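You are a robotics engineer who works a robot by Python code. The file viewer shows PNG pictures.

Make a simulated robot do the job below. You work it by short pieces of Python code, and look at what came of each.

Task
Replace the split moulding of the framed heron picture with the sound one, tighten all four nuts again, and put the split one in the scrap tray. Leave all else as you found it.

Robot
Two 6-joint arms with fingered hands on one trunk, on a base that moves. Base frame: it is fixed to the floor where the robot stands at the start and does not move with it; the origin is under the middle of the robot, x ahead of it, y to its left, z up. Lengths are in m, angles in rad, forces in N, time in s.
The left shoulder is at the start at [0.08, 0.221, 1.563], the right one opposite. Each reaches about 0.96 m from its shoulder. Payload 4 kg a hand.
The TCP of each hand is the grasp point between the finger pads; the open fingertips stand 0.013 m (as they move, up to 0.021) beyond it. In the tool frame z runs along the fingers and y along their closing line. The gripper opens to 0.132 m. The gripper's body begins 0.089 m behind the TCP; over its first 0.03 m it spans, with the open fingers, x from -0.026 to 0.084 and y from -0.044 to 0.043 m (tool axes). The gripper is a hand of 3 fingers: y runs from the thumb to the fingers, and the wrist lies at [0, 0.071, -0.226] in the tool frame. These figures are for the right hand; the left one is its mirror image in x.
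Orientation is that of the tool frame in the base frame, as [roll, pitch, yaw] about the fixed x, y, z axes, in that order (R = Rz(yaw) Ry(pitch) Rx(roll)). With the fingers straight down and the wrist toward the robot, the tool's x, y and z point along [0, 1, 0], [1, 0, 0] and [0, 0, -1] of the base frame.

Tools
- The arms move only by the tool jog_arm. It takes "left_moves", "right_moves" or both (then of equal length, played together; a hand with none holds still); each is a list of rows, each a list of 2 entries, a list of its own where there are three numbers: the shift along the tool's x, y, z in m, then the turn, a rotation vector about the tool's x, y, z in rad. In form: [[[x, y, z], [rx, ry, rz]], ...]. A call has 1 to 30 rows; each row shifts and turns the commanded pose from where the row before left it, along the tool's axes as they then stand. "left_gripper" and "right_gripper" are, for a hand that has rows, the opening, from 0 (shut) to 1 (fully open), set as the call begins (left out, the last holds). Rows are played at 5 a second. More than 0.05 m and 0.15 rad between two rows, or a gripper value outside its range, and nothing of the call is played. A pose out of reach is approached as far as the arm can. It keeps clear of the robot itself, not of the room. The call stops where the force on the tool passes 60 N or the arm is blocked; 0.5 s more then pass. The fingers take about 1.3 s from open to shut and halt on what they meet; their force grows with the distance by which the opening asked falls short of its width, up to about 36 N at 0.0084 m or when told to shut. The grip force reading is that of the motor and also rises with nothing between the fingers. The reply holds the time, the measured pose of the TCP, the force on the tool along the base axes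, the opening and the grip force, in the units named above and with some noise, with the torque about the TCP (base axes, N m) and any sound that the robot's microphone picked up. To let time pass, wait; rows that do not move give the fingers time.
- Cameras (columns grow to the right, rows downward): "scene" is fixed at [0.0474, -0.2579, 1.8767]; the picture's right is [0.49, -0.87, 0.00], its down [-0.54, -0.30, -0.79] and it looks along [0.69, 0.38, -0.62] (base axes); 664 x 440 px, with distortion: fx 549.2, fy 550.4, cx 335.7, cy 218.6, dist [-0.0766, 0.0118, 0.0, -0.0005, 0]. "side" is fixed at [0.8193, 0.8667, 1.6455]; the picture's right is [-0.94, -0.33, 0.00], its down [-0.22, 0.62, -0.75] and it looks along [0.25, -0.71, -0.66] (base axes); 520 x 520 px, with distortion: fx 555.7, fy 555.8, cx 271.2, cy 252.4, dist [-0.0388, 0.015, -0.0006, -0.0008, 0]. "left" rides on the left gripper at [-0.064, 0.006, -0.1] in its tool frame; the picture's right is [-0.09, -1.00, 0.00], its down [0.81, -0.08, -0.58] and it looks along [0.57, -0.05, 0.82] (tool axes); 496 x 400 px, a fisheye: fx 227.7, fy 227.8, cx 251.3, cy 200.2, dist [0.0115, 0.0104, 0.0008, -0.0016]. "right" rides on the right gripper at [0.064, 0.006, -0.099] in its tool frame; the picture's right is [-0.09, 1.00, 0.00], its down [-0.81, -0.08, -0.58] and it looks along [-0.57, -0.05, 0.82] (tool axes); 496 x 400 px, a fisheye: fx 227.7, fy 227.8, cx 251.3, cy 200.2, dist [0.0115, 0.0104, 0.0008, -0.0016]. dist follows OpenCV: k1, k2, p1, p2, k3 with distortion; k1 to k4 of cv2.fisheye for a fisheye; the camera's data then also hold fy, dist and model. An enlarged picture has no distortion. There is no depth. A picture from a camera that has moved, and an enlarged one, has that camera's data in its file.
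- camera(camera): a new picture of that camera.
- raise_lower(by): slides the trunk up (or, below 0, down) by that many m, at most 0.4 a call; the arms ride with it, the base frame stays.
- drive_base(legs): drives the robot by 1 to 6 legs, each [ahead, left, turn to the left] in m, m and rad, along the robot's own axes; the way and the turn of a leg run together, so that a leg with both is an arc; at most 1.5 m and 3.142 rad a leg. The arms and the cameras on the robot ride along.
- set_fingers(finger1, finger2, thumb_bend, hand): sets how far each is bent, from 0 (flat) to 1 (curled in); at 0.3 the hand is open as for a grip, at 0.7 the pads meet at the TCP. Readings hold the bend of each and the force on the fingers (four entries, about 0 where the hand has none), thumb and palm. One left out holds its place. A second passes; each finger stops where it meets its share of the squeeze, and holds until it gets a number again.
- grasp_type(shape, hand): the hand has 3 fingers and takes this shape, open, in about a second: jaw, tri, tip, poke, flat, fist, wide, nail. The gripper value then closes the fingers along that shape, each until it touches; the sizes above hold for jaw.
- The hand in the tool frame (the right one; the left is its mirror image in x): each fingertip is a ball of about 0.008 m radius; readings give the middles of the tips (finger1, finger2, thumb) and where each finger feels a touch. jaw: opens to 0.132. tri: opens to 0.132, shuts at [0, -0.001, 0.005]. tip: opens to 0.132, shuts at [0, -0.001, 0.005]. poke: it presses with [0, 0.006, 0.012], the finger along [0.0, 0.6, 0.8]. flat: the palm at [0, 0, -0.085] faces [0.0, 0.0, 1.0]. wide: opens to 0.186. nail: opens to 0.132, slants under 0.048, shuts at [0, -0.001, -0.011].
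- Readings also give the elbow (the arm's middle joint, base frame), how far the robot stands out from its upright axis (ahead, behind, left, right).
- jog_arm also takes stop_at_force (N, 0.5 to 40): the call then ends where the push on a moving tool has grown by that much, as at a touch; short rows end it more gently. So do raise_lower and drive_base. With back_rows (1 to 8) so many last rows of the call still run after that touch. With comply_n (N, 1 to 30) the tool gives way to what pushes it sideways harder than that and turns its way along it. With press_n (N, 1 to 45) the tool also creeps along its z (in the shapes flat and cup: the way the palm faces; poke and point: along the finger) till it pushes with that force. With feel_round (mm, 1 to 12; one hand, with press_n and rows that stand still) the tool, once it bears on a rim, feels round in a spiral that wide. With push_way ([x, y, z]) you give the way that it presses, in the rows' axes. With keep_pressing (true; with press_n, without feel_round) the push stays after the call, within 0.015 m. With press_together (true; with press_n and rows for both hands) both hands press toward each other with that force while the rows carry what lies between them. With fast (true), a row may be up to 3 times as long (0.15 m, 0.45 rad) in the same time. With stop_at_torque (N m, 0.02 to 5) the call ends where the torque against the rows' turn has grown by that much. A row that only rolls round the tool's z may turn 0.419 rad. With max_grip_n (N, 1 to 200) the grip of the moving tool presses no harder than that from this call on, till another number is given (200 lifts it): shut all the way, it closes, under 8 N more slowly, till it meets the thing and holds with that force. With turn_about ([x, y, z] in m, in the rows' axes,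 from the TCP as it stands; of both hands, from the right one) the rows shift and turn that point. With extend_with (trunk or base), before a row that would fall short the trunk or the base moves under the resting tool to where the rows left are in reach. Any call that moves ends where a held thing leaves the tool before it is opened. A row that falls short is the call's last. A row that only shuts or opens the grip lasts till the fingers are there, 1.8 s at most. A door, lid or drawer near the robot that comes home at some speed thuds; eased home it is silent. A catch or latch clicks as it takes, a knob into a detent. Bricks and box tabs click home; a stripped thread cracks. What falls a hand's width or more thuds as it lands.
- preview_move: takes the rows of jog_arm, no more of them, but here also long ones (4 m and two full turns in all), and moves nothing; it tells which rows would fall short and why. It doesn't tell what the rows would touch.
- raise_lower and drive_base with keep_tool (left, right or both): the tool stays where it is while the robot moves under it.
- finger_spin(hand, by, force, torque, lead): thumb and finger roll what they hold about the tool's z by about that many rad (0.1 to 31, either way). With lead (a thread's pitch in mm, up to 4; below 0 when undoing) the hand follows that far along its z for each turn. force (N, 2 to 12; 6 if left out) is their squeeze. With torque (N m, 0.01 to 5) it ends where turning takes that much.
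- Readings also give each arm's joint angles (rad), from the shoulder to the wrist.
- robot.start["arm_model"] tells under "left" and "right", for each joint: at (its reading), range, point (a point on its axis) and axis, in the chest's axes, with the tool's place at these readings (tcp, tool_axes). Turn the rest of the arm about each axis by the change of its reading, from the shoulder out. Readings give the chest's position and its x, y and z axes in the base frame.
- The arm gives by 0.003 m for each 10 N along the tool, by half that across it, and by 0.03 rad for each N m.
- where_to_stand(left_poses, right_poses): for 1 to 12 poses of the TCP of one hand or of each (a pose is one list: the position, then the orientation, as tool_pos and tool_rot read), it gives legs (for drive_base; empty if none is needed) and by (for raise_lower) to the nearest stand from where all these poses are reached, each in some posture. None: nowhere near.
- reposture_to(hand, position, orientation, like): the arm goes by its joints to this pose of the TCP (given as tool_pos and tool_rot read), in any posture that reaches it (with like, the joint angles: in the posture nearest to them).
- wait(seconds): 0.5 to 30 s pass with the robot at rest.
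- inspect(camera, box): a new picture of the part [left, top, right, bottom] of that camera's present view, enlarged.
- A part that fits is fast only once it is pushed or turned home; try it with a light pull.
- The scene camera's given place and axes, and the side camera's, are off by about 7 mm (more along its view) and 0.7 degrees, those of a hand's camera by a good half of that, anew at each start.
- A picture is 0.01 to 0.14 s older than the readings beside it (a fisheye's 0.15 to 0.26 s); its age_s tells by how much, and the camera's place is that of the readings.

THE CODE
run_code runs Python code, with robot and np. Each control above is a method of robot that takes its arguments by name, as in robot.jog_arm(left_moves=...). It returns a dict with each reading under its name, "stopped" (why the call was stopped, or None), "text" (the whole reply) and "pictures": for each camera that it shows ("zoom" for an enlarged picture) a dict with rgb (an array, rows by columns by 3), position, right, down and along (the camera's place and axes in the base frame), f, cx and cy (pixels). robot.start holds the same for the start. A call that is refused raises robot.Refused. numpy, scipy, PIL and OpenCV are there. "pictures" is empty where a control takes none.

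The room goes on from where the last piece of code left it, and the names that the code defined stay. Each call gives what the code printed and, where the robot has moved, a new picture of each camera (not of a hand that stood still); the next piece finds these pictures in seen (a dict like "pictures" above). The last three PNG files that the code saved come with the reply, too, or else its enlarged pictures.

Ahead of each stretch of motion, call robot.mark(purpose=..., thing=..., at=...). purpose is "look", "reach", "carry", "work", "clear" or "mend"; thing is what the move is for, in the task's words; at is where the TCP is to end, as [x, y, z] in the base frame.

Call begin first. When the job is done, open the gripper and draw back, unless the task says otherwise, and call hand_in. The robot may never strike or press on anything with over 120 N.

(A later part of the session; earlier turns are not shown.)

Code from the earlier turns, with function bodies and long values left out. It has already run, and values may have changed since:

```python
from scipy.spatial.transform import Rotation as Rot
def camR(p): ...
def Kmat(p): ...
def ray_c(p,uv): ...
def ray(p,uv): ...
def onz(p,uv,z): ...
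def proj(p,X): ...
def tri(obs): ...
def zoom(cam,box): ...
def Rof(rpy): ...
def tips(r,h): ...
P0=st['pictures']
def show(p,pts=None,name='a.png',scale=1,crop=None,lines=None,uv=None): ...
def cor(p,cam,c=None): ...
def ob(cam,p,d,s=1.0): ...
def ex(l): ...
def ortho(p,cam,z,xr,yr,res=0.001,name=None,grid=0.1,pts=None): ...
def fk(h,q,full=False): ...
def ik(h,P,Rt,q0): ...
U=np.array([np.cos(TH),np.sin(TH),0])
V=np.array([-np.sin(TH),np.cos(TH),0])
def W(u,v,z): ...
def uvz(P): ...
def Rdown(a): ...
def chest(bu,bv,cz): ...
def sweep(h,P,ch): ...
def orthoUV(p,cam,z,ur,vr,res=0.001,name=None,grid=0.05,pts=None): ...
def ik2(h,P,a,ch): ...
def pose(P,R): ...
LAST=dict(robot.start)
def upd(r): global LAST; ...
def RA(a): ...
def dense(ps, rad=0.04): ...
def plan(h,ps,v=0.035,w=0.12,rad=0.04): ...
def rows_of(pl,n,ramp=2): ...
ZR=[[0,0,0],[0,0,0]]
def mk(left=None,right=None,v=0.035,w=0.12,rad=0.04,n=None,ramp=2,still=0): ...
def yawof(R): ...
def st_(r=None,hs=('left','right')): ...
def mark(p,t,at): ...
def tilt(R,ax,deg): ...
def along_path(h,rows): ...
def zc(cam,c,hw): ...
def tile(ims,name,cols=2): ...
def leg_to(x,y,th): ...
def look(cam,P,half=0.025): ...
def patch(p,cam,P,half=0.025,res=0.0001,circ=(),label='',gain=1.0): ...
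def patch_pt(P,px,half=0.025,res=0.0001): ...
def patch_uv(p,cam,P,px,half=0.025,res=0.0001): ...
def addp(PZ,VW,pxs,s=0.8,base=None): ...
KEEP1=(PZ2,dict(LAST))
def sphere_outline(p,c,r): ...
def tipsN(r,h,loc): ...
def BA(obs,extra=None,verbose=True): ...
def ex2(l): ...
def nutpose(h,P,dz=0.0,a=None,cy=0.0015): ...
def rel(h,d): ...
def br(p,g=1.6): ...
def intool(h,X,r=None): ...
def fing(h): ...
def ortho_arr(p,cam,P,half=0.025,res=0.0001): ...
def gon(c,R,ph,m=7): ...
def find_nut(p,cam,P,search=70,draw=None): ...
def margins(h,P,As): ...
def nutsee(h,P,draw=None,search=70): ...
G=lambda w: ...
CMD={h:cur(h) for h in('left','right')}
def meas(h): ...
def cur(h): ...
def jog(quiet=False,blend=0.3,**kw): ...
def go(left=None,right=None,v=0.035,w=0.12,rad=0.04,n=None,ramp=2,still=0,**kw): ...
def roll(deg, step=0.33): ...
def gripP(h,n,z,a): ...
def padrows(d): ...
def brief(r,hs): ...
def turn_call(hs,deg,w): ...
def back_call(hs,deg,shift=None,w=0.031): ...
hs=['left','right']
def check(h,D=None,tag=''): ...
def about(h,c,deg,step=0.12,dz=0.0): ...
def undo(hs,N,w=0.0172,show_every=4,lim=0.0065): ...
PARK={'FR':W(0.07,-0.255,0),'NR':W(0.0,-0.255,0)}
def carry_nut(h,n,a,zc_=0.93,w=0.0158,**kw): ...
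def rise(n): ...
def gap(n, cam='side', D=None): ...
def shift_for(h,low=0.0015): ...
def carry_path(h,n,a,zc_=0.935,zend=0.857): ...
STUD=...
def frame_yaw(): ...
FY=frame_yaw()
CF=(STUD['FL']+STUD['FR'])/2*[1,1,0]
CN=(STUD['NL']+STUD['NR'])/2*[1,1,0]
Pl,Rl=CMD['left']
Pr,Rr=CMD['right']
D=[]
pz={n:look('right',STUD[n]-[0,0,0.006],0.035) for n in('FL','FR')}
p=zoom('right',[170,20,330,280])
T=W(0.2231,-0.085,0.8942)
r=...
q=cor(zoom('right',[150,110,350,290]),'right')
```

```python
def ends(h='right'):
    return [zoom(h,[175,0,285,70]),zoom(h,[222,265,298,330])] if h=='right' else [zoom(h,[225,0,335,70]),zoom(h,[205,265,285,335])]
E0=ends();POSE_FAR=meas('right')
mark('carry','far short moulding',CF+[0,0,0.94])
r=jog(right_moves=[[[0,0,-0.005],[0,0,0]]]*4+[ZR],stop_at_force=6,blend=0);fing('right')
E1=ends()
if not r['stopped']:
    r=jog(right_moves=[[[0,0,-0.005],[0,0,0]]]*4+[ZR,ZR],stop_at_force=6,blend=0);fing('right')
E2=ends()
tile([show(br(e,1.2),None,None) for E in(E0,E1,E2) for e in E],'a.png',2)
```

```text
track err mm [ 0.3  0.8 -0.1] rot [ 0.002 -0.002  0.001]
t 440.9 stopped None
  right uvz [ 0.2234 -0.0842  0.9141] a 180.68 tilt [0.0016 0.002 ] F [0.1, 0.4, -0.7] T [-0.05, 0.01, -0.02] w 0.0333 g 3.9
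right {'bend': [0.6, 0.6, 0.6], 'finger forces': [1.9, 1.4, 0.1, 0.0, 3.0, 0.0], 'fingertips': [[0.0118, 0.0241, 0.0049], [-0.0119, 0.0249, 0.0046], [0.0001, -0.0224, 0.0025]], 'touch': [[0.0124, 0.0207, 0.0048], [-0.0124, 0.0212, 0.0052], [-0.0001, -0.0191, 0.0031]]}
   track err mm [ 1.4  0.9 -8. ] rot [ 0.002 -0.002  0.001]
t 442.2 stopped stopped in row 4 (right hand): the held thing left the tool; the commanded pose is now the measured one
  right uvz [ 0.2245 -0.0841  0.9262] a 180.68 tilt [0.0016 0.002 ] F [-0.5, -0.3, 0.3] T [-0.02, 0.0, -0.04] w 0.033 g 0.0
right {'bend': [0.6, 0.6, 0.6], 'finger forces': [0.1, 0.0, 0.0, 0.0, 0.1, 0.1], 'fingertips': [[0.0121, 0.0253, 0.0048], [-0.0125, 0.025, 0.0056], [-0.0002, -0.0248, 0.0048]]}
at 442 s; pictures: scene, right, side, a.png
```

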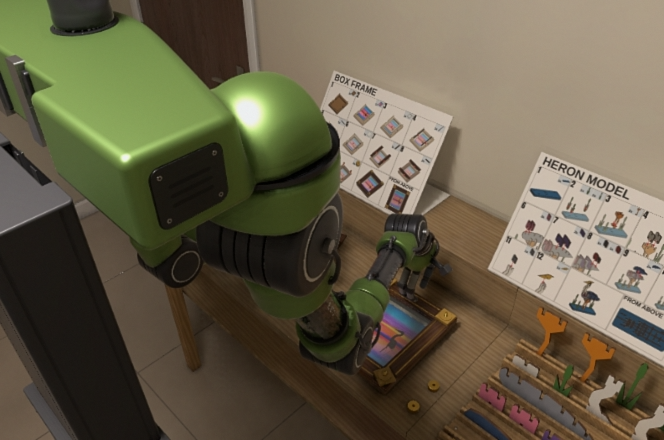

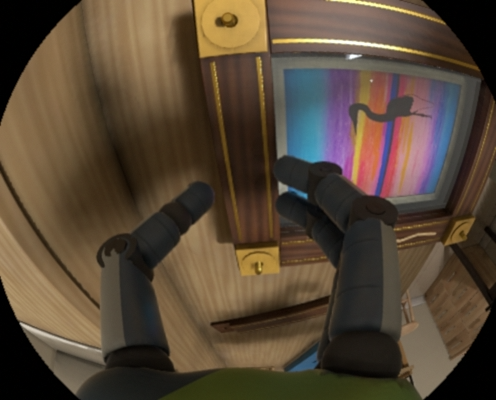

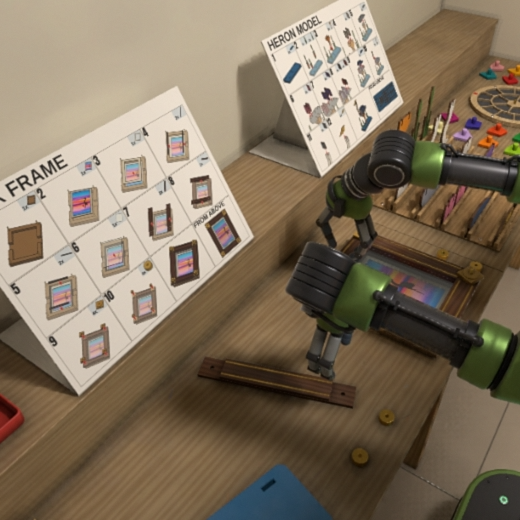

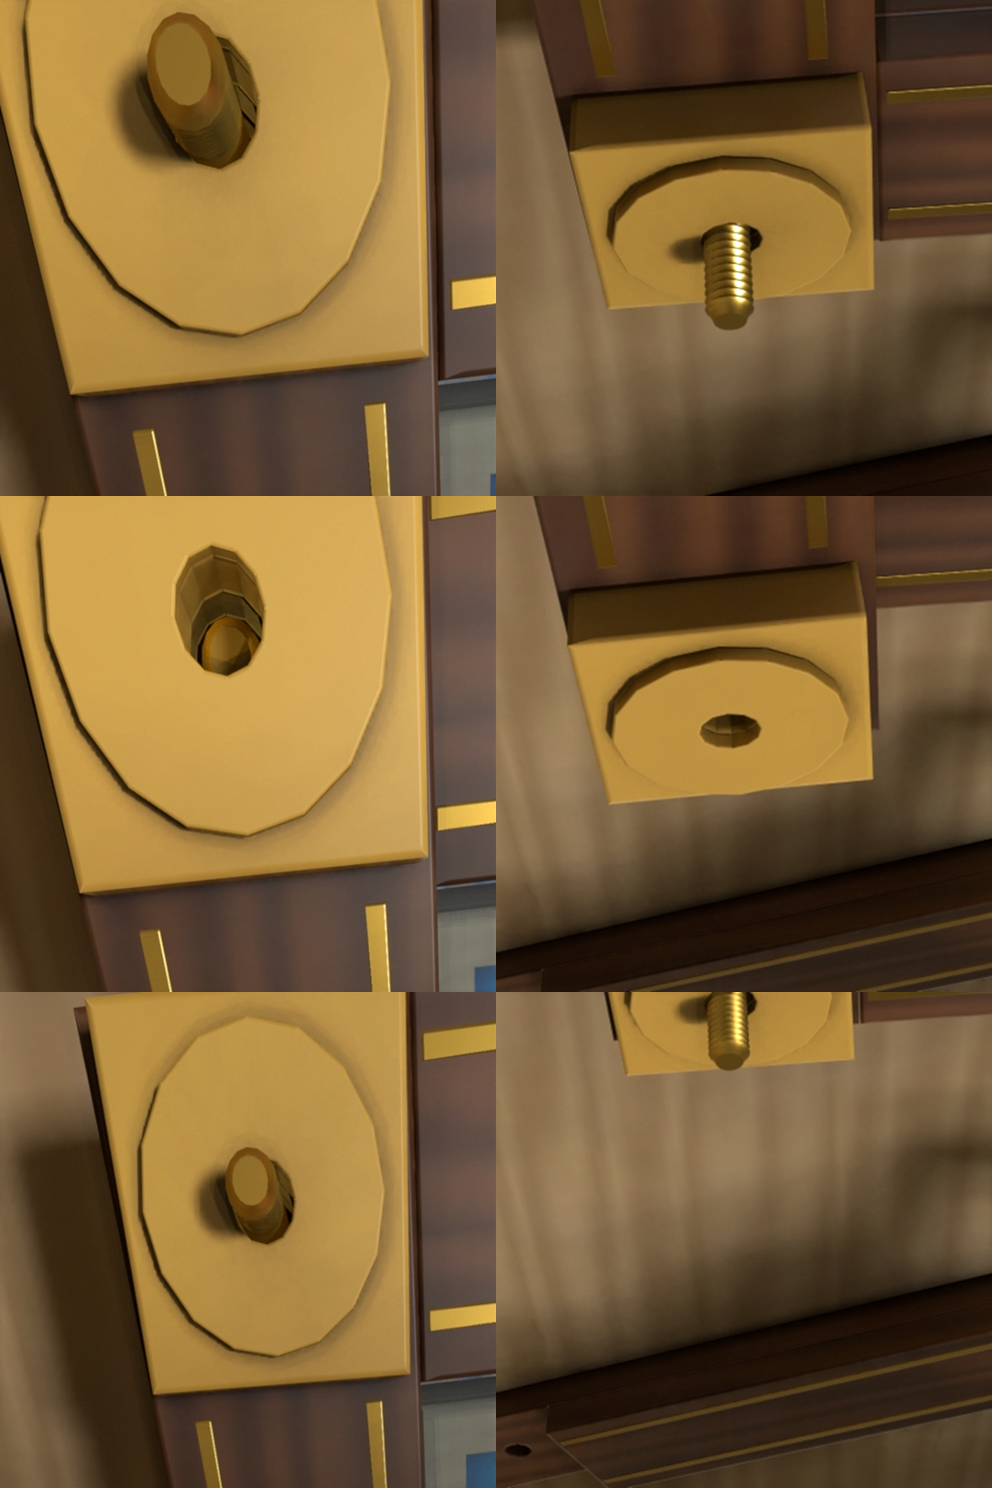

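```python
T=W(0.2231,-0.0858,0.8934)
mark('mend','far short moulding',T)
r=go(right=[(T+[0,0,0.016],RA(180+FY)),(T+[0,0,0.008],RA(180+FY))],v=0.008,right_gripper=G(0.056),blend=0)
r=go(right=[(T,RA(180+FY))],v=0.004,still=1,stop_at_force=3,blend=0);fing('right')
r=jog(right_moves=[ZR,ZR,ZR],right_gripper=0.0,max_grip_n=20,blend=0);fing('right')
def fz(h='right'):
    q=cor(zoom(h,[180,140,320,260]),h);return show(br(q,1.5),tips(LAST,h),None,lines=[sphere_outline(q,c_,0.008) for c_ in tips(LAST,h)])
D=[fz()]
r=upd(robot.wait(seconds=1));st_(hs=['right']);fing('right');D.append(fz());E0=ends()
tile(D,'a.png')
```

```text
track err mm [ 1.7 -0.2  1.2] rot [ 0.002 -0.002  0.001]
t 443.7 stopped None
  right uvz [ 0.2248 -0.086   0.9026] a 180.68 tilt [0.0016 0.002 ] F [0.2, 0.4, -0.8] T [-0.01, 0.0, 0.0] w 0.0553 g 0.1
   track err mm [-0.  -0.7  1. ] rot [ 0.002 -0.002  0.001]
t 445.1 stopped None
  right uvz [ 0.2231 -0.0865  0.8944] a 180.68 tilt [0.0016 0.002 ] F [0.4, -0.6, -0.6] T [0.03, -0.02, -0.02] w 0.0553 g 0.1
right {'bend': [0.53, 0.53, 0.53], 'finger forces': [0.0, 0.0, 0.1, 0.0, 0.1, 0.0], 'fingertips': [[0.0113, 0.035, 0.0052], [-0.0122, 0.0361, 0.006], [0.0001, -0.0374, 0.0043]]}
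   track err mm [-0.2 -0.8  0.6] rot [ 0.002 -0.002  0.001]
t 446.6 stopped None
  right uvz [ 0.2229 -0.0866  0.894 ] a 180.68 tilt [0.0016 0.002 ] F [-0.4, 0.7, 0.2] T [0.0, 0.01, 0.01] w 0.0357 g 19.7
right {'mean force': [-0.24, 0.07, 0.33], 'bend': [0.59, 0.59, 0.59], 'finger forces': [9.7, 10.1, 0.0, 0.0, 19.8, 0.1], 'fingertips': [[0.0114, 0.0262, 0.0039], [-0.0112, 0.0259, 0.0048], [0.0003, -0.0248, 0.0031]], 'touch': [[0.0114, 0.0197, 0.0058], [-0.0122, 0.0195, 0.0044], [0.0002, -0.0201, 0.0029]]}
t 447.6 stopped None
  right uvz [ 0.2225 -0.0862  0.894 ] a 180.68 tilt [0.0016 0.002 ] F [-0.2, 0.1, -0.2] T [0.02, 0.01, -0.03] w 0.0355 g 20.2
right {'mean force': [-0.22, -0.01, -0.12], 'bend': [0.59, 0.59, 0.59], 'finger forces': [9.9, 10.4, 0.0, 0.0, 20.2, 0.1], 'fingertips': [[0.0114, 0.0262, 0.0039], [-0.0112, 0.0259, 0.0048], [0.0003, -0.0248, 0.0031]], 'touch': [[0.0118, 0.0201, 0.0043], [-0.0122, 0.0195, 0.0048], [-0.0003, -0.0197, 0.003]]}
at 448 s; pictures: scene, right, side, a.png
```

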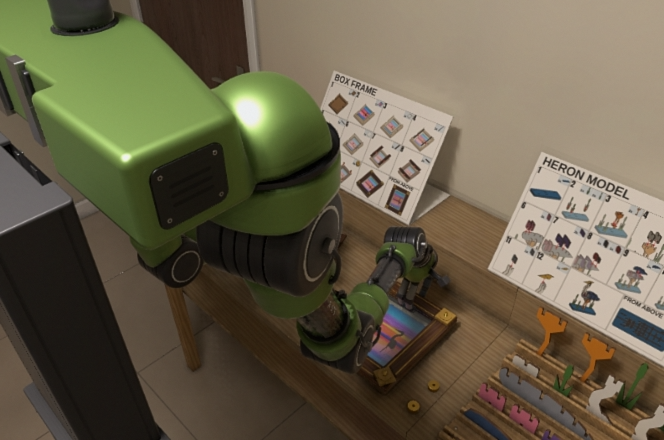

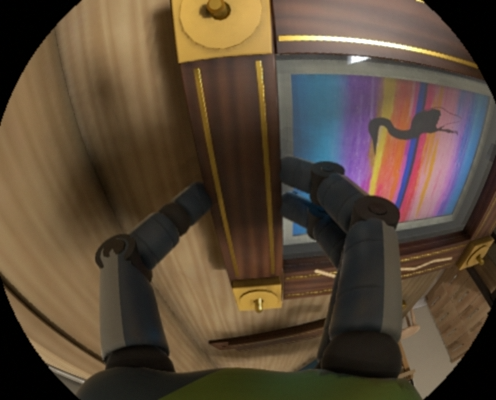

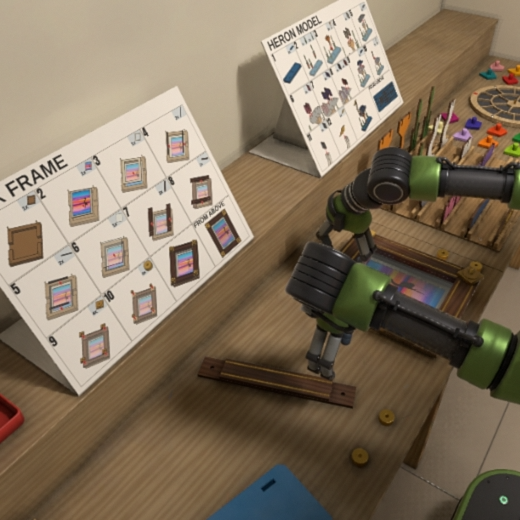

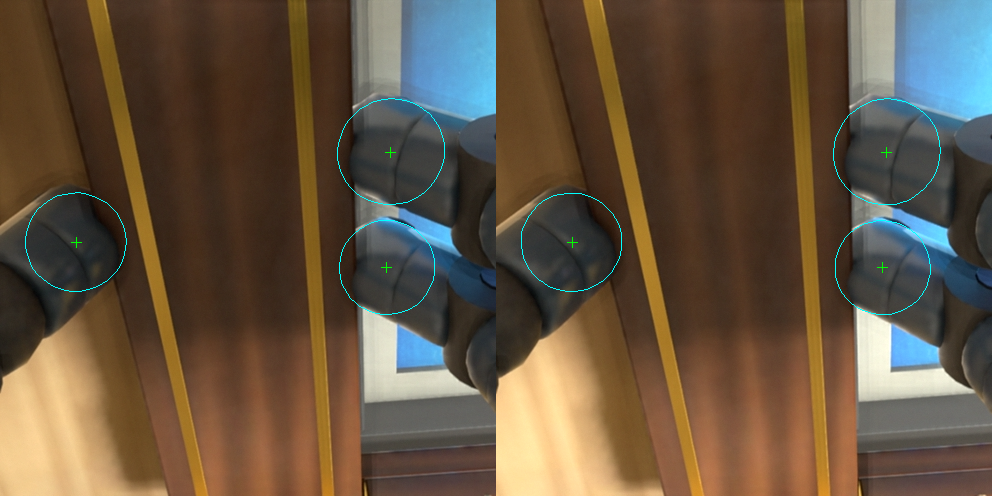

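```python
POSE_FAR=meas('right')
mark('carry','far short moulding',CF+[0,0,0.94])
r=jog(right_moves=[[[0,0,-0.004],[0,0,0]]]*2+[ZR,ZR],stop_at_force=6,blend=0);fing('right');D=[fz()];E1=ends()
r=upd(robot.wait(seconds=1));st_(hs=['right']);fing('right');D.append(fz());E2=ends()
tile([show(br(e,1.2),None,None) for E in(E0,E1,E2) for e in E]+D,'a.png',2)
```

```text
track err mm [0.3 1.3 0. ] rot [ 0.002 -0.002  0.001]
t 448.6 stopped None
  right uvz [ 0.2234 -0.0845  0.9014] a 180.68 tilt [0.0016 0.002 ] F [-0.1, 0.1, -1.0] T [-0.01, -0.03, -0.01] w 0.0355 g 21.1
right {'mean force': [-0.18, 0.52, -0.73], 'bend': [0.59, 0.59, 0.59], 'finger forces': [9.9, 10.3, 0.0, 0.1, 20.1, 0.1], 'fingertips': [[0.0114, 0.0262, 0.0039], [-0.0112, 0.0259, 0.0048], [0.0003, -0.0248, 0.0031]], 'touch': [[0.0116, 0.0203, 0.0049], [-0.0124, 0.02, 0.0051], [-0.0005, -0.021, 0.0034]]}
t 449.6 stopped None
  right uvz [ 0.2236 -0.0845  0.9015] a 180.68 tilt [0.0016 0.002 ] F [0.6, 0.4, -0.2] T [0.01, -0.04, 0.02] w 0.0355 g 19.7
right {'mean force': [0.01, -0.1, -0.66], 'bend': [0.59, 0.59, 0.59], 'finger forces': [9.9, 10.4, 0.1, 0.0, 20.2, 0.1], 'fingertips': [[0.0114, 0.0262, 0.0039], [-0.0112, 0.0259, 0.0048], [0.0003, -0.0248, 0.0031]], 'touch': [[0.0118, 0.0202, 0.0049], [-0.0112, 0.0195, 0.0046], [-0.0004, -0.0205, 0.0027]]}
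at 450 s; pictures: scene, right, side, a.png
```

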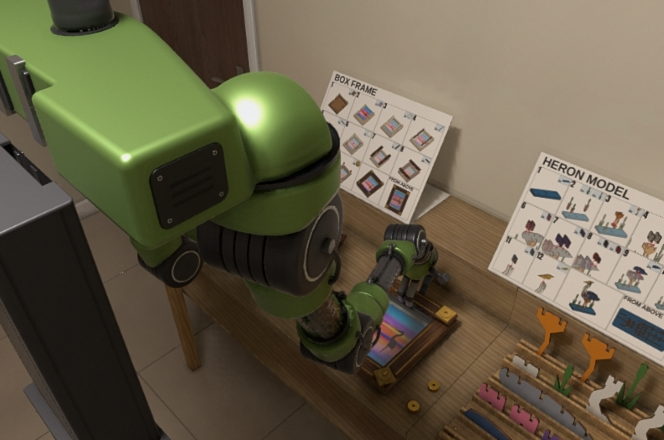

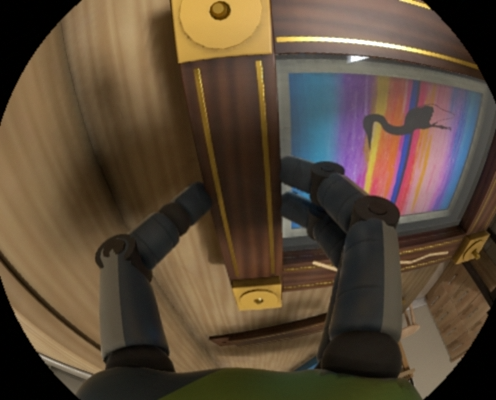

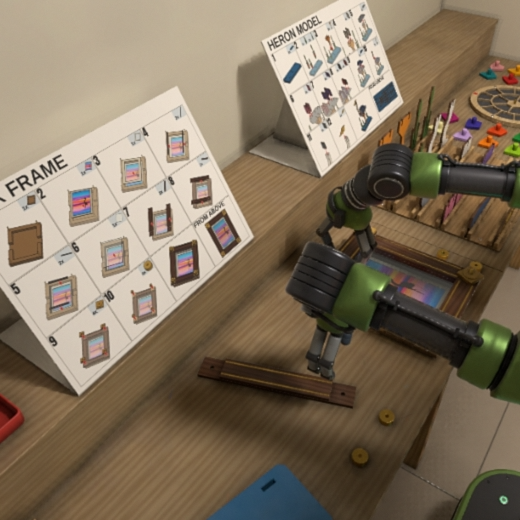

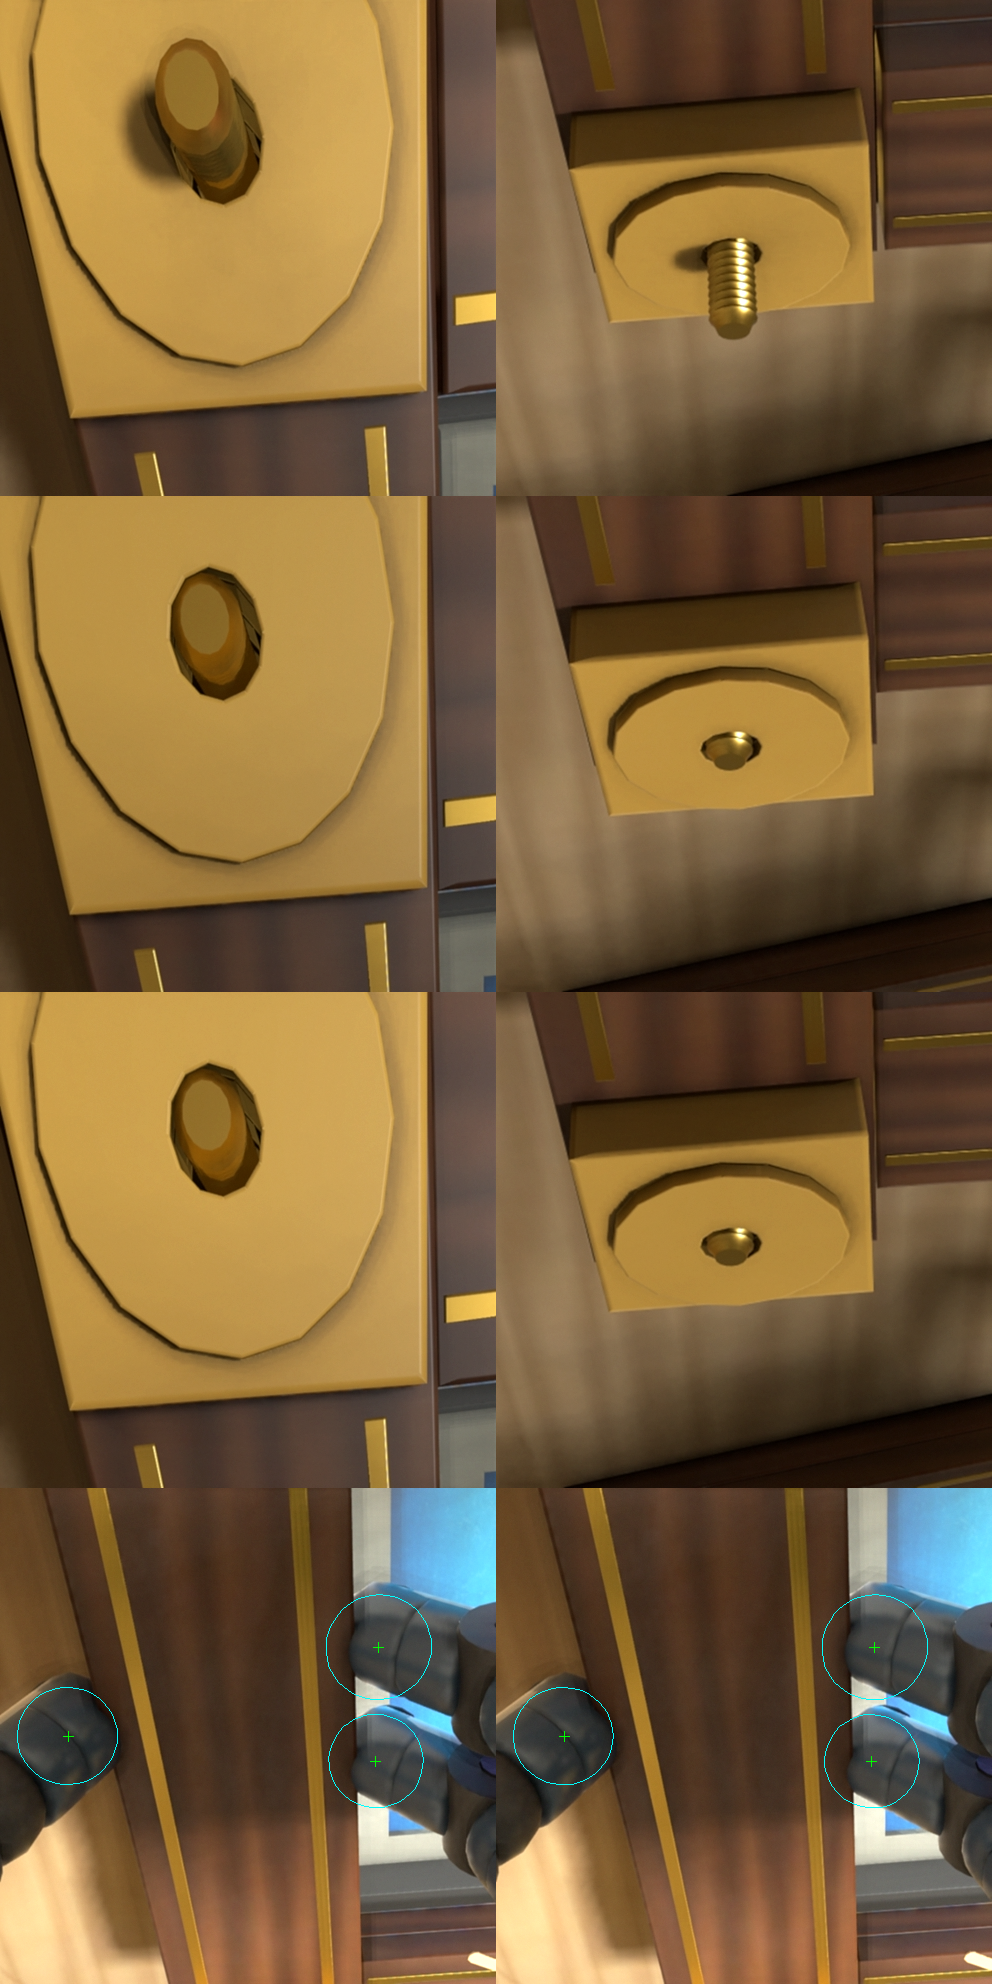

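```python
def cam_in_tool(h,p,r=None):
    r=r or LAST;R=Rof(r[h+'_tool_rot']);return intool(h,p['position'],r),Rot.from_matrix(R.T@camR(p)).as_rotvec()
for h in hs:
    print(h,'start',cam_in_tool(h,P0[h],robot.start));print(h,'keep ',cam_in_tool(h,KEEP1[0][0 if h=='left' else 2],KEEP1[1]));print(h,'now  ',cam_in_tool(h,robot.camera(camera=h)['pictures'][h]))
r=jog(right_moves=[[[0,0,-0.005],[0,0,0]]]*7+[ZR,ZR],stop_at_force=6,blend=0);fing('right');E3=ends()
print(cam_in_tool('right',E3[0]))
tile([show(br(e,1.2),None,None) for E in(E2,E3) for e in E],'a.png',2)
```

```text
left start (array([-0.0642,  0.0055, -0.0977]), array([-0.4627,  0.51  , -1.606 ]))
left keep  (array([-0.0629,  0.0051, -0.1007]), array([-0.4658,  0.5064, -1.607 ]))
left now   (array([-0.0642,  0.006 , -0.0991]), array([-0.4633,  0.512 , -1.6054]))
right start (array([ 0.0627,  0.0057, -0.0987]), array([-0.4638, -0.5084,  1.6073]))
right keep  (array([ 0.0628,  0.0048, -0.0982]), array([-0.4635, -0.5091,  1.6074]))
right now   (array([ 0.065 ,  0.0065, -0.0981]), array([-0.4647, -0.5081,  1.6046]))
   track err mm [-0.8  1.4  0.5] rot [ 0.002 -0.002  0.001]
t 451.6 stopped None
  right uvz [ 0.2223 -0.0844  0.9369] a 180.68 tilt [0.0016 0.002 ] F [0.4, 0.1, -1.0] T [0.0, -0.02, 0.02] w 0.0341 g 20.2
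right {'mean force': [-0.03, 0.08, -1.01], 'bend': [0.6, 0.6, 0.6], 'finger forces': [9.1, 9.2, 0.0, 0.0, 18.2, 0.0], 'fingertips': [[0.0118, 0.0241, 0.005], [-0.0119, 0.024, 0.0051], [0.0004, -0.024, 0.0025]], 'touch': [[0.0119, 0.0201, 0.0046], [-0.0123, 0.0202, 0.0048], [0.0001, -0.0197, 0.0029]]}
(array([ 0.0656,  0.0048, -0.0986]), array([-0.4627, -0.5076,  1.605 ]))
at 452 s; pictures: scene, right, side, a.png
```

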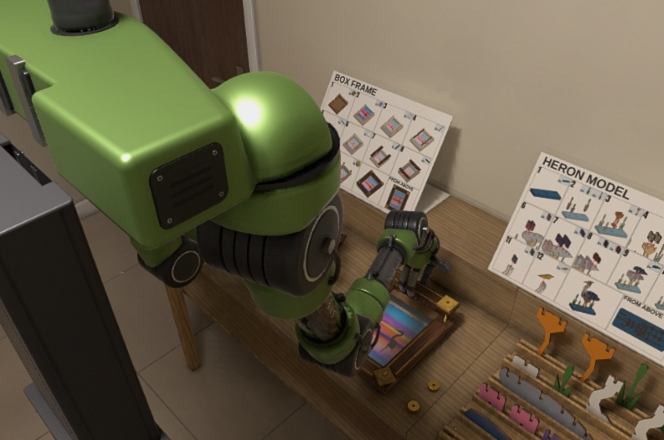

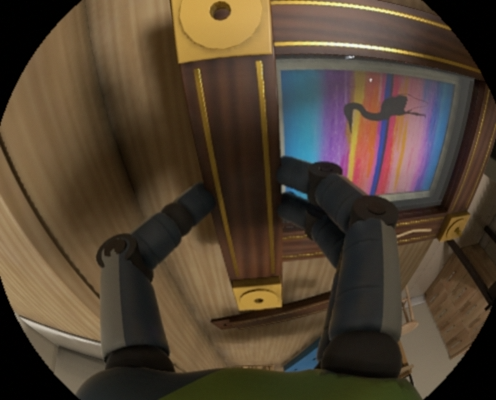

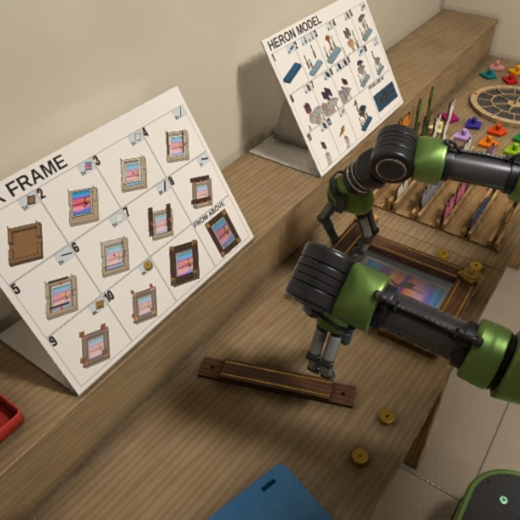

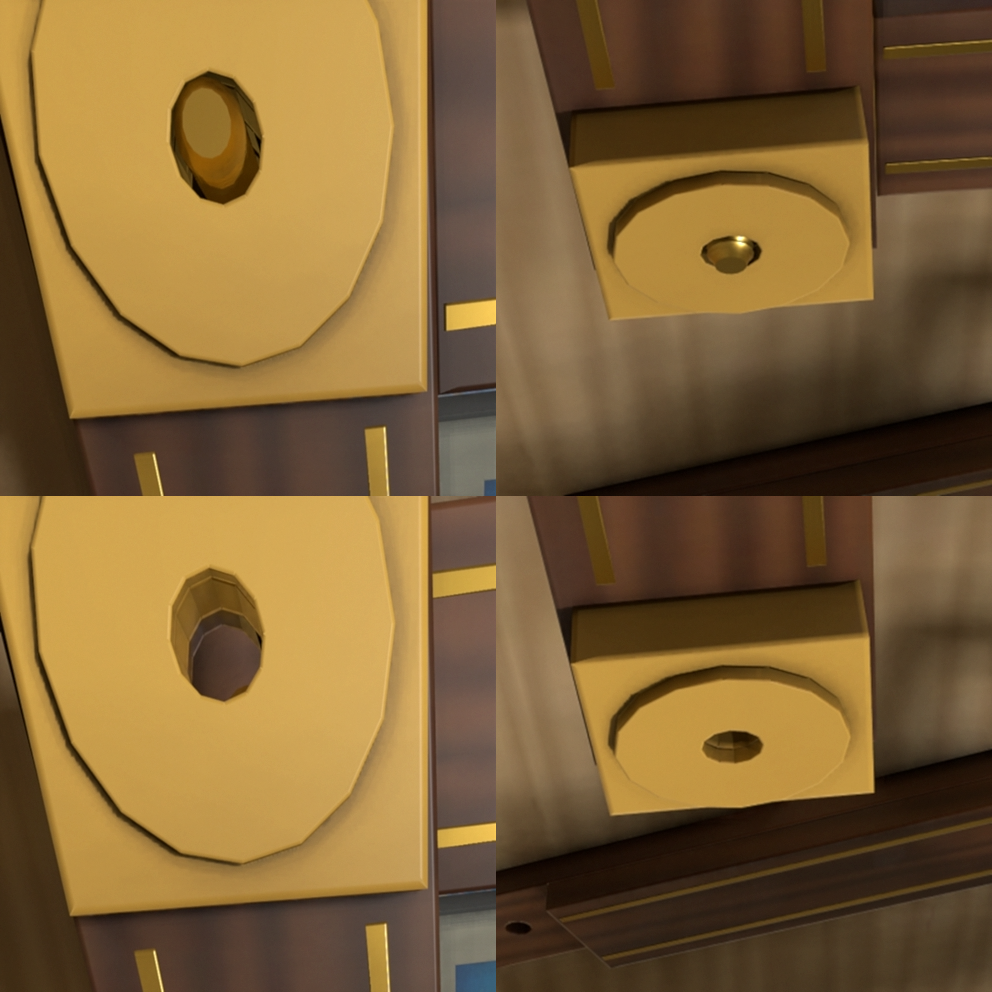

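```python
CMD_FAR=(CMD['right'][0].copy(),CMD['right'][1].copy())
PK=W(0.208,-0.270,0)
mark('carry','far short moulding',PK+[0,0,0.866])
P,R=CMD['right']
r=go(right=[(W(0.208,-0.15,0.947),RA(140)),(PK+[0,0,0.945],RA(92)),(PK+[0,0,0.885],RA(90))],v=0.018,w=0.1,rad=[0.03,0.022],ramp=3,still=1,blend=0);fing('right')
E4=ends()
tile([show(br(e,1.2),None,None) for e in E4]+[show(br(look('scene',PK+[0,0,0.88],0.13),1.3),None,None),show(br(look('side',PK+[0,0,0.88],0.14),1.3),None,None)],'a.png',2)
```

```text
track err mm [0.8 1.3 0.1] rot [ 0.001  0.003 -0.008]
t 456.4 stopped None
  right uvz [ 0.2088 -0.2687  0.8851] a 90.48 tilt [-0.003  -0.0006] F [0.1, 0.2, -1.4] T [0.0, 0.02, -0.02] w 0.0341 g 19.6
right {'bend': [0.6, 0.6, 0.6], 'finger forces': [9.0, 9.1, 0.0, 0.0, 18.3, 0.0], 'fingertips': [[0.0118, 0.0241, 0.005], [-0.0119, 0.024, 0.0051], [0.0004, -0.024, 0.0025]], 'touch': [[0.0121, 0.0192, 0.0052], [-0.0127, 0.0192, 0.0042], [0.0004, -0.02, 0.0038]]}
at 456 s; pictures: scene, right, side, a.png
```

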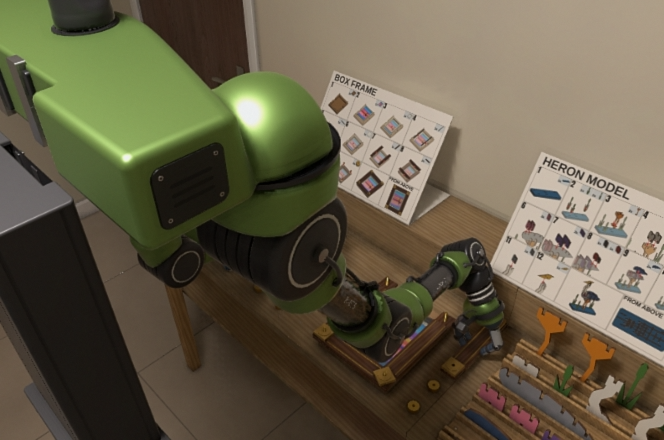

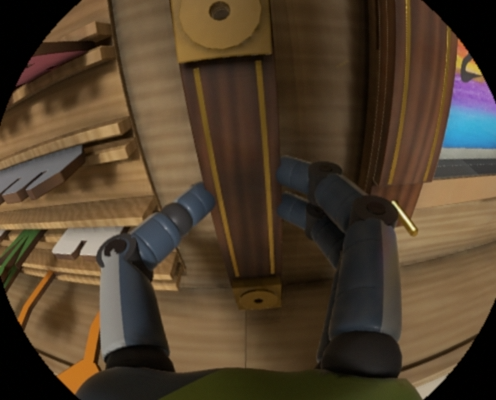

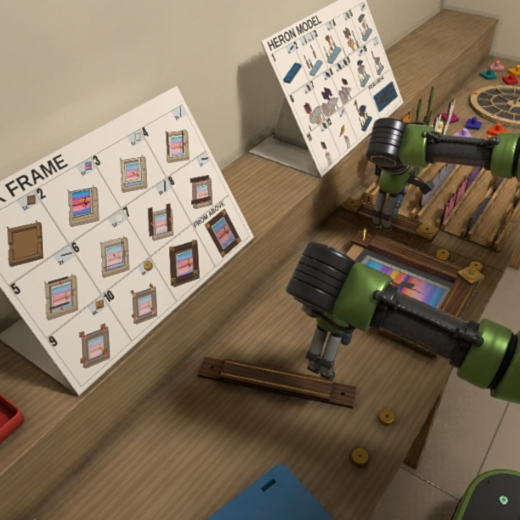

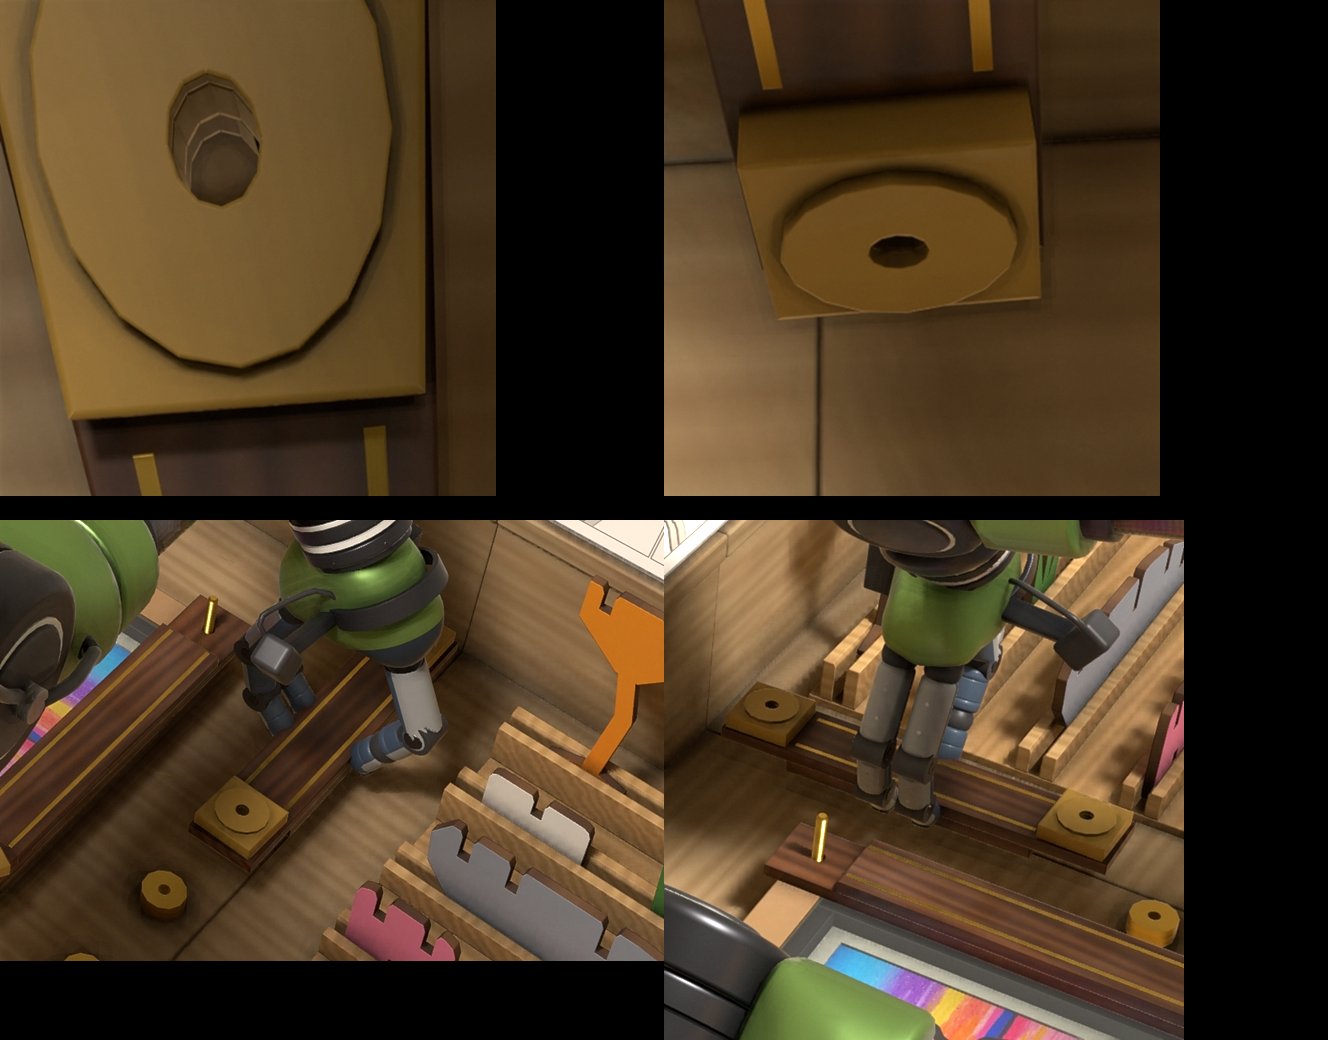

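```python
r=go(right=[(PK+[0,0,0.870],RA(90))],v=0.008,blend=0)
r=jog(right_moves=[[[0,0,0.002],[0,0,0]]]*4,stop_at_force=3,blend=0);fing('right')
zs=meas('right')[0][2];CMD['right']=(PK+[0,0,CMD['right'][0][2]],RA(90));POSE_PK=CMD['right']
if r['stopped'] and 0.862<zs<0.869:
    mark('clear','far short moulding',PK+[0,0,0.93])
    r=jog(right_moves=[ZR,ZR],right_gripper=G(0.052),blend=0);E5=ends()
    mark('reach','near short moulding',CN+[0,0,0.893])
    r=go(right=[(PK+[0,0,0.935],RA(90)),(CN+[0,0,0.945],RA(175)),(CN+[0,0,0.918],RA(180+FY))],v=0.03,w=0.13,rad=[0.025,0.02],still=2,blend=0)
    pz={n:look('right',STUD[n]-[0,0,0.006],0.035) for n in('NL','NR')}
    tile([patch(pz[n],'right',STUD[n],circ=(0.0019,),label=n+' stud',gain=1.2) for n in pz]+[show(br(e,1.2),None,None) for e in E5],'a.png',2)
    p=zoom('right',[170,20,330,280]);orthoUV(p,'right',0.894,(-0.06,0.04),(-0.21,0.04),0.00025,'b.png',grid=0.02)
```

```text
track err mm [ 1.7  0.1 -1.7] rot [ 0.001  0.003 -0.008]
t 457.5 stopped None
  right uvz [ 0.2097 -0.2699  0.8683] a 90.48 tilt [-0.003  -0.0006] F [-0.3, -0.2, -1.0] T [0.01, -0.01, 0.03] w 0.0341 g 20.3
   track err mm [ 0.9 -1.5  1.7] rot [-0.002  0.003 -0.008]
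t 459.0 stopped stopped in row 4 (right hand): the force on the tool changed by as much as was asked; the commanded pose now lies on the row's line, as far along as the tool got
  right uvz [ 0.2089 -0.2715  0.8637] a 90.48 tilt [-0.003   0.0016] F [-0.9, -0.9, 0.0] T [0.04, -0.03, 0.0] w 0.0341 g 19.5
right {'bend': [0.61, 0.61, 0.6], 'finger forces': [9.1, 9.7, 0.0, 0.0, 18.8, 0.0], 'fingertips': [[0.0118, 0.0241, 0.005], [-0.0119, 0.024, 0.0051], [0.0004, -0.024, 0.0025]], 'touch': [[0.0122, 0.0202, 0.0054], [-0.0118, 0.0201, 0.0055], [0.0004, -0.0198, 0.0026]]}
   track err mm [ 0.8 -1.1  0.5] rot [-0.002  0.001 -0.008]
t 460.8 stopped None
  right uvz [ 0.2088 -0.2711  0.8642] a 90.48 tilt [-0.001   0.0016] F [-0.1, 0.6, 1.1] T [0.02, 0.0, 0.01] w 0.0514 g 0.1
   track err mm [ 0.2 -0.7 -0.3] rot [ 0.002  0.006 -0.003]
t 464.6 stopped None
  right uvz [-0.0082 -0.0884  0.9177] a 180.91 tilt [ 0.0017 -0.006 ] F [0.4, 0.0, 0.2] T [0.01, -0.02, 0.03] w 0.0515 g 0.1
at 465 s; pictures: scene, right, side, a.png, b.png
```

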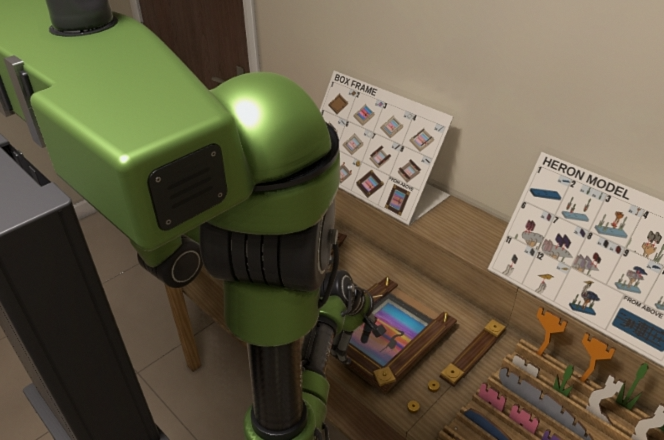

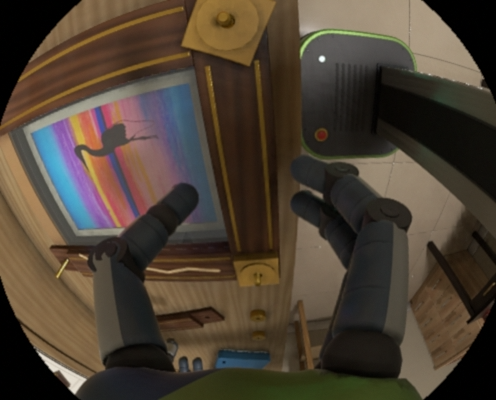

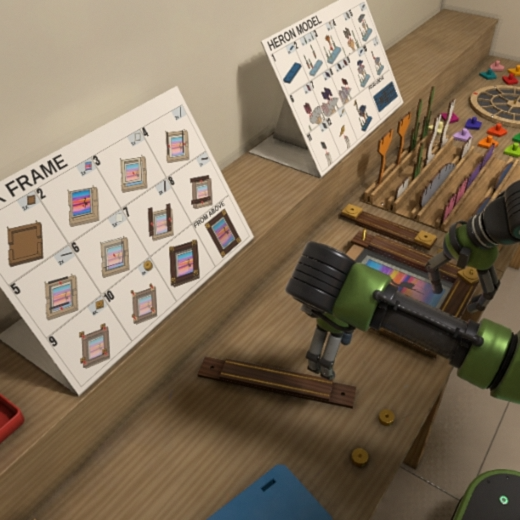

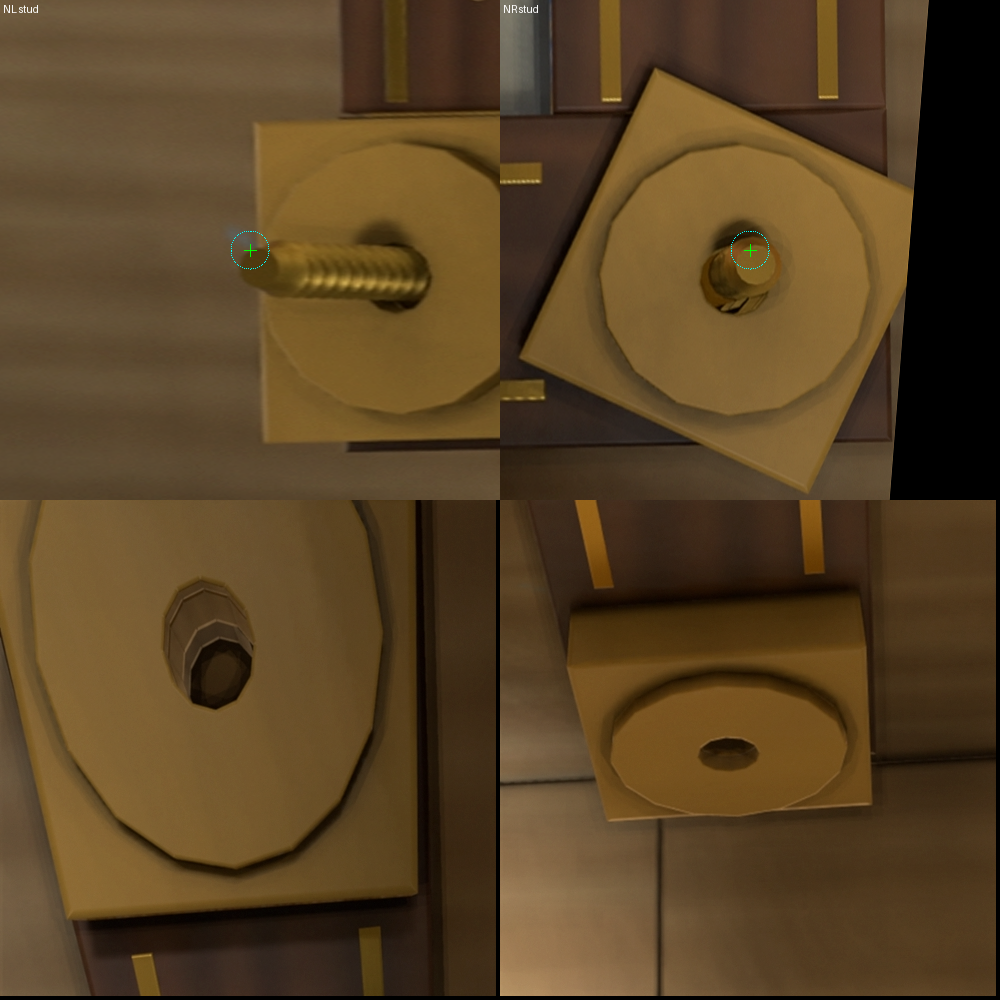

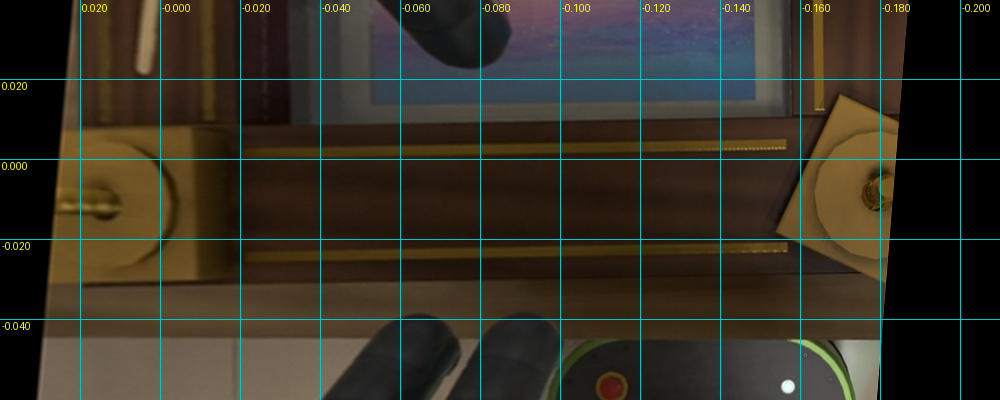

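```python
T=W(-0.0097,-0.088,0.8928)
r=go(right=[(T+[0,0,0.008],RA(180+FY))],v=0.008,right_gripper=G(0.057),blend=0)
r=go(right=[(T,RA(180+FY))],v=0.004,still=1,stop_at_force=3,blend=0);fing('right')
if not r['stopped']:
    r=jog(right_moves=[ZR,ZR,ZR],right_gripper=0.0,max_grip_n=20,blend=0);fing('right');E0=ends()
    CMD_NEAR=(CMD['right'][0].copy(),CMD['right'][1].copy())
    mark('carry','near short moulding',CN+[0,0,0.94])
    r=jog(right_moves=[[[0,0,-0.005],[0,0,0]]]*9+[ZR],stop_at_force=6,blend=0);fing('right');E1=ends();EN=E1
    tile([show(br(e,1.2),None,None) for E in(E0,E1) for e in E],'a.png',2)
```

```text
track err mm [ 0.9 -1.8 -0.1] rot [-0.001  0.006 -0.002]
t 466.0 stopped None
  right uvz [-0.0088 -0.0898  0.9007] a 180.85 tilt [-0.0005 -0.006 ] F [0.2, -0.6, -0.4] T [-0.03, 0.01, -0.01] w 0.0567 g 0.0
   track err mm [ 0.4 -0.4  1. ] rot [ 0.002  0.006 -0.002]
t 467.4 stopped None
  right uvz [-0.0093 -0.0884  0.8938] a 180.85 tilt [ 0.0017 -0.006 ] F [0.1, 0.7, 0.2] T [0.02, -0.01, 0.0] w 0.0567 g 0.0
right {'bend': [0.53, 0.53, 0.53], 'finger forces': [0.0, 0.0, 0.0, 0.0, 0.0, 0.1], 'fingertips': [[0.0126, 0.0368, 0.0049], [-0.0116, 0.0356, 0.0049], [-0.0002, -0.0367, 0.0036]]}
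   track err mm [ 0.8 -0.4  0.7] rot [ 0.002  0.006 -0.002]
t 469.2 stopped None
  right uvz [-0.0089 -0.0884  0.8935] a 180.85 tilt [ 0.0017 -0.006 ] F [1.9, -0.7, 0.0] T [-0.02, -0.03, 0.02] w 0.0342 g 19.5
right {'mean force': [0.42, -0.24, 0.01], 'bend': [0.61, 0.61, 0.6], 'finger forces': [8.3, 8.1, 0.0, 0.0, 17.9, 0.0], 'fingertips': [[0.0119, 0.024, 0.0045], [-0.0119, 0.0231, 0.0055], [-0.0004, -0.0234, 0.0029]], 'touch': [[0.0124, 0.0195, 0.0046], [-0.0123, 0.0207, 0.004], [-0.0003, -0.0198, 0.0033]]}
   track err mm [  0.3   0.4 -38.3] rot [ 0.011  0.002 -0.001]
t 470.2 stopped stopped in row 2 (right hand): the force on the tool changed by as much as was asked; the commanded pose now lies on the row's line, as far along as the tool got
  right uvz [-0.0094 -0.0876  0.8995] a 180.79 tilt [ 0.0106 -0.0019] F [-3.0, -0.2, 12.2] T [-0.06, -0.24, 0.0] w 0.0309 g 20.4
right {'bend': [0.62, 0.62, 0.61], 'finger forces': [8.7, 8.7, 0.0, 0.0, 21.1, 0.1], 'fingertips': [[0.0121, 0.0212, 0.0045], [-0.0122, 0.0214, 0.0037], [-0.0001, -0.0194, 0.0009]], 'touch': [[0.0123, 0.0194, 0.0049], [-0.012, 0.0186, 0.0039], [-0.0002, -0.0196, 0.0099]]}
at 470 s; pictures: scene, right, side, a.png
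```

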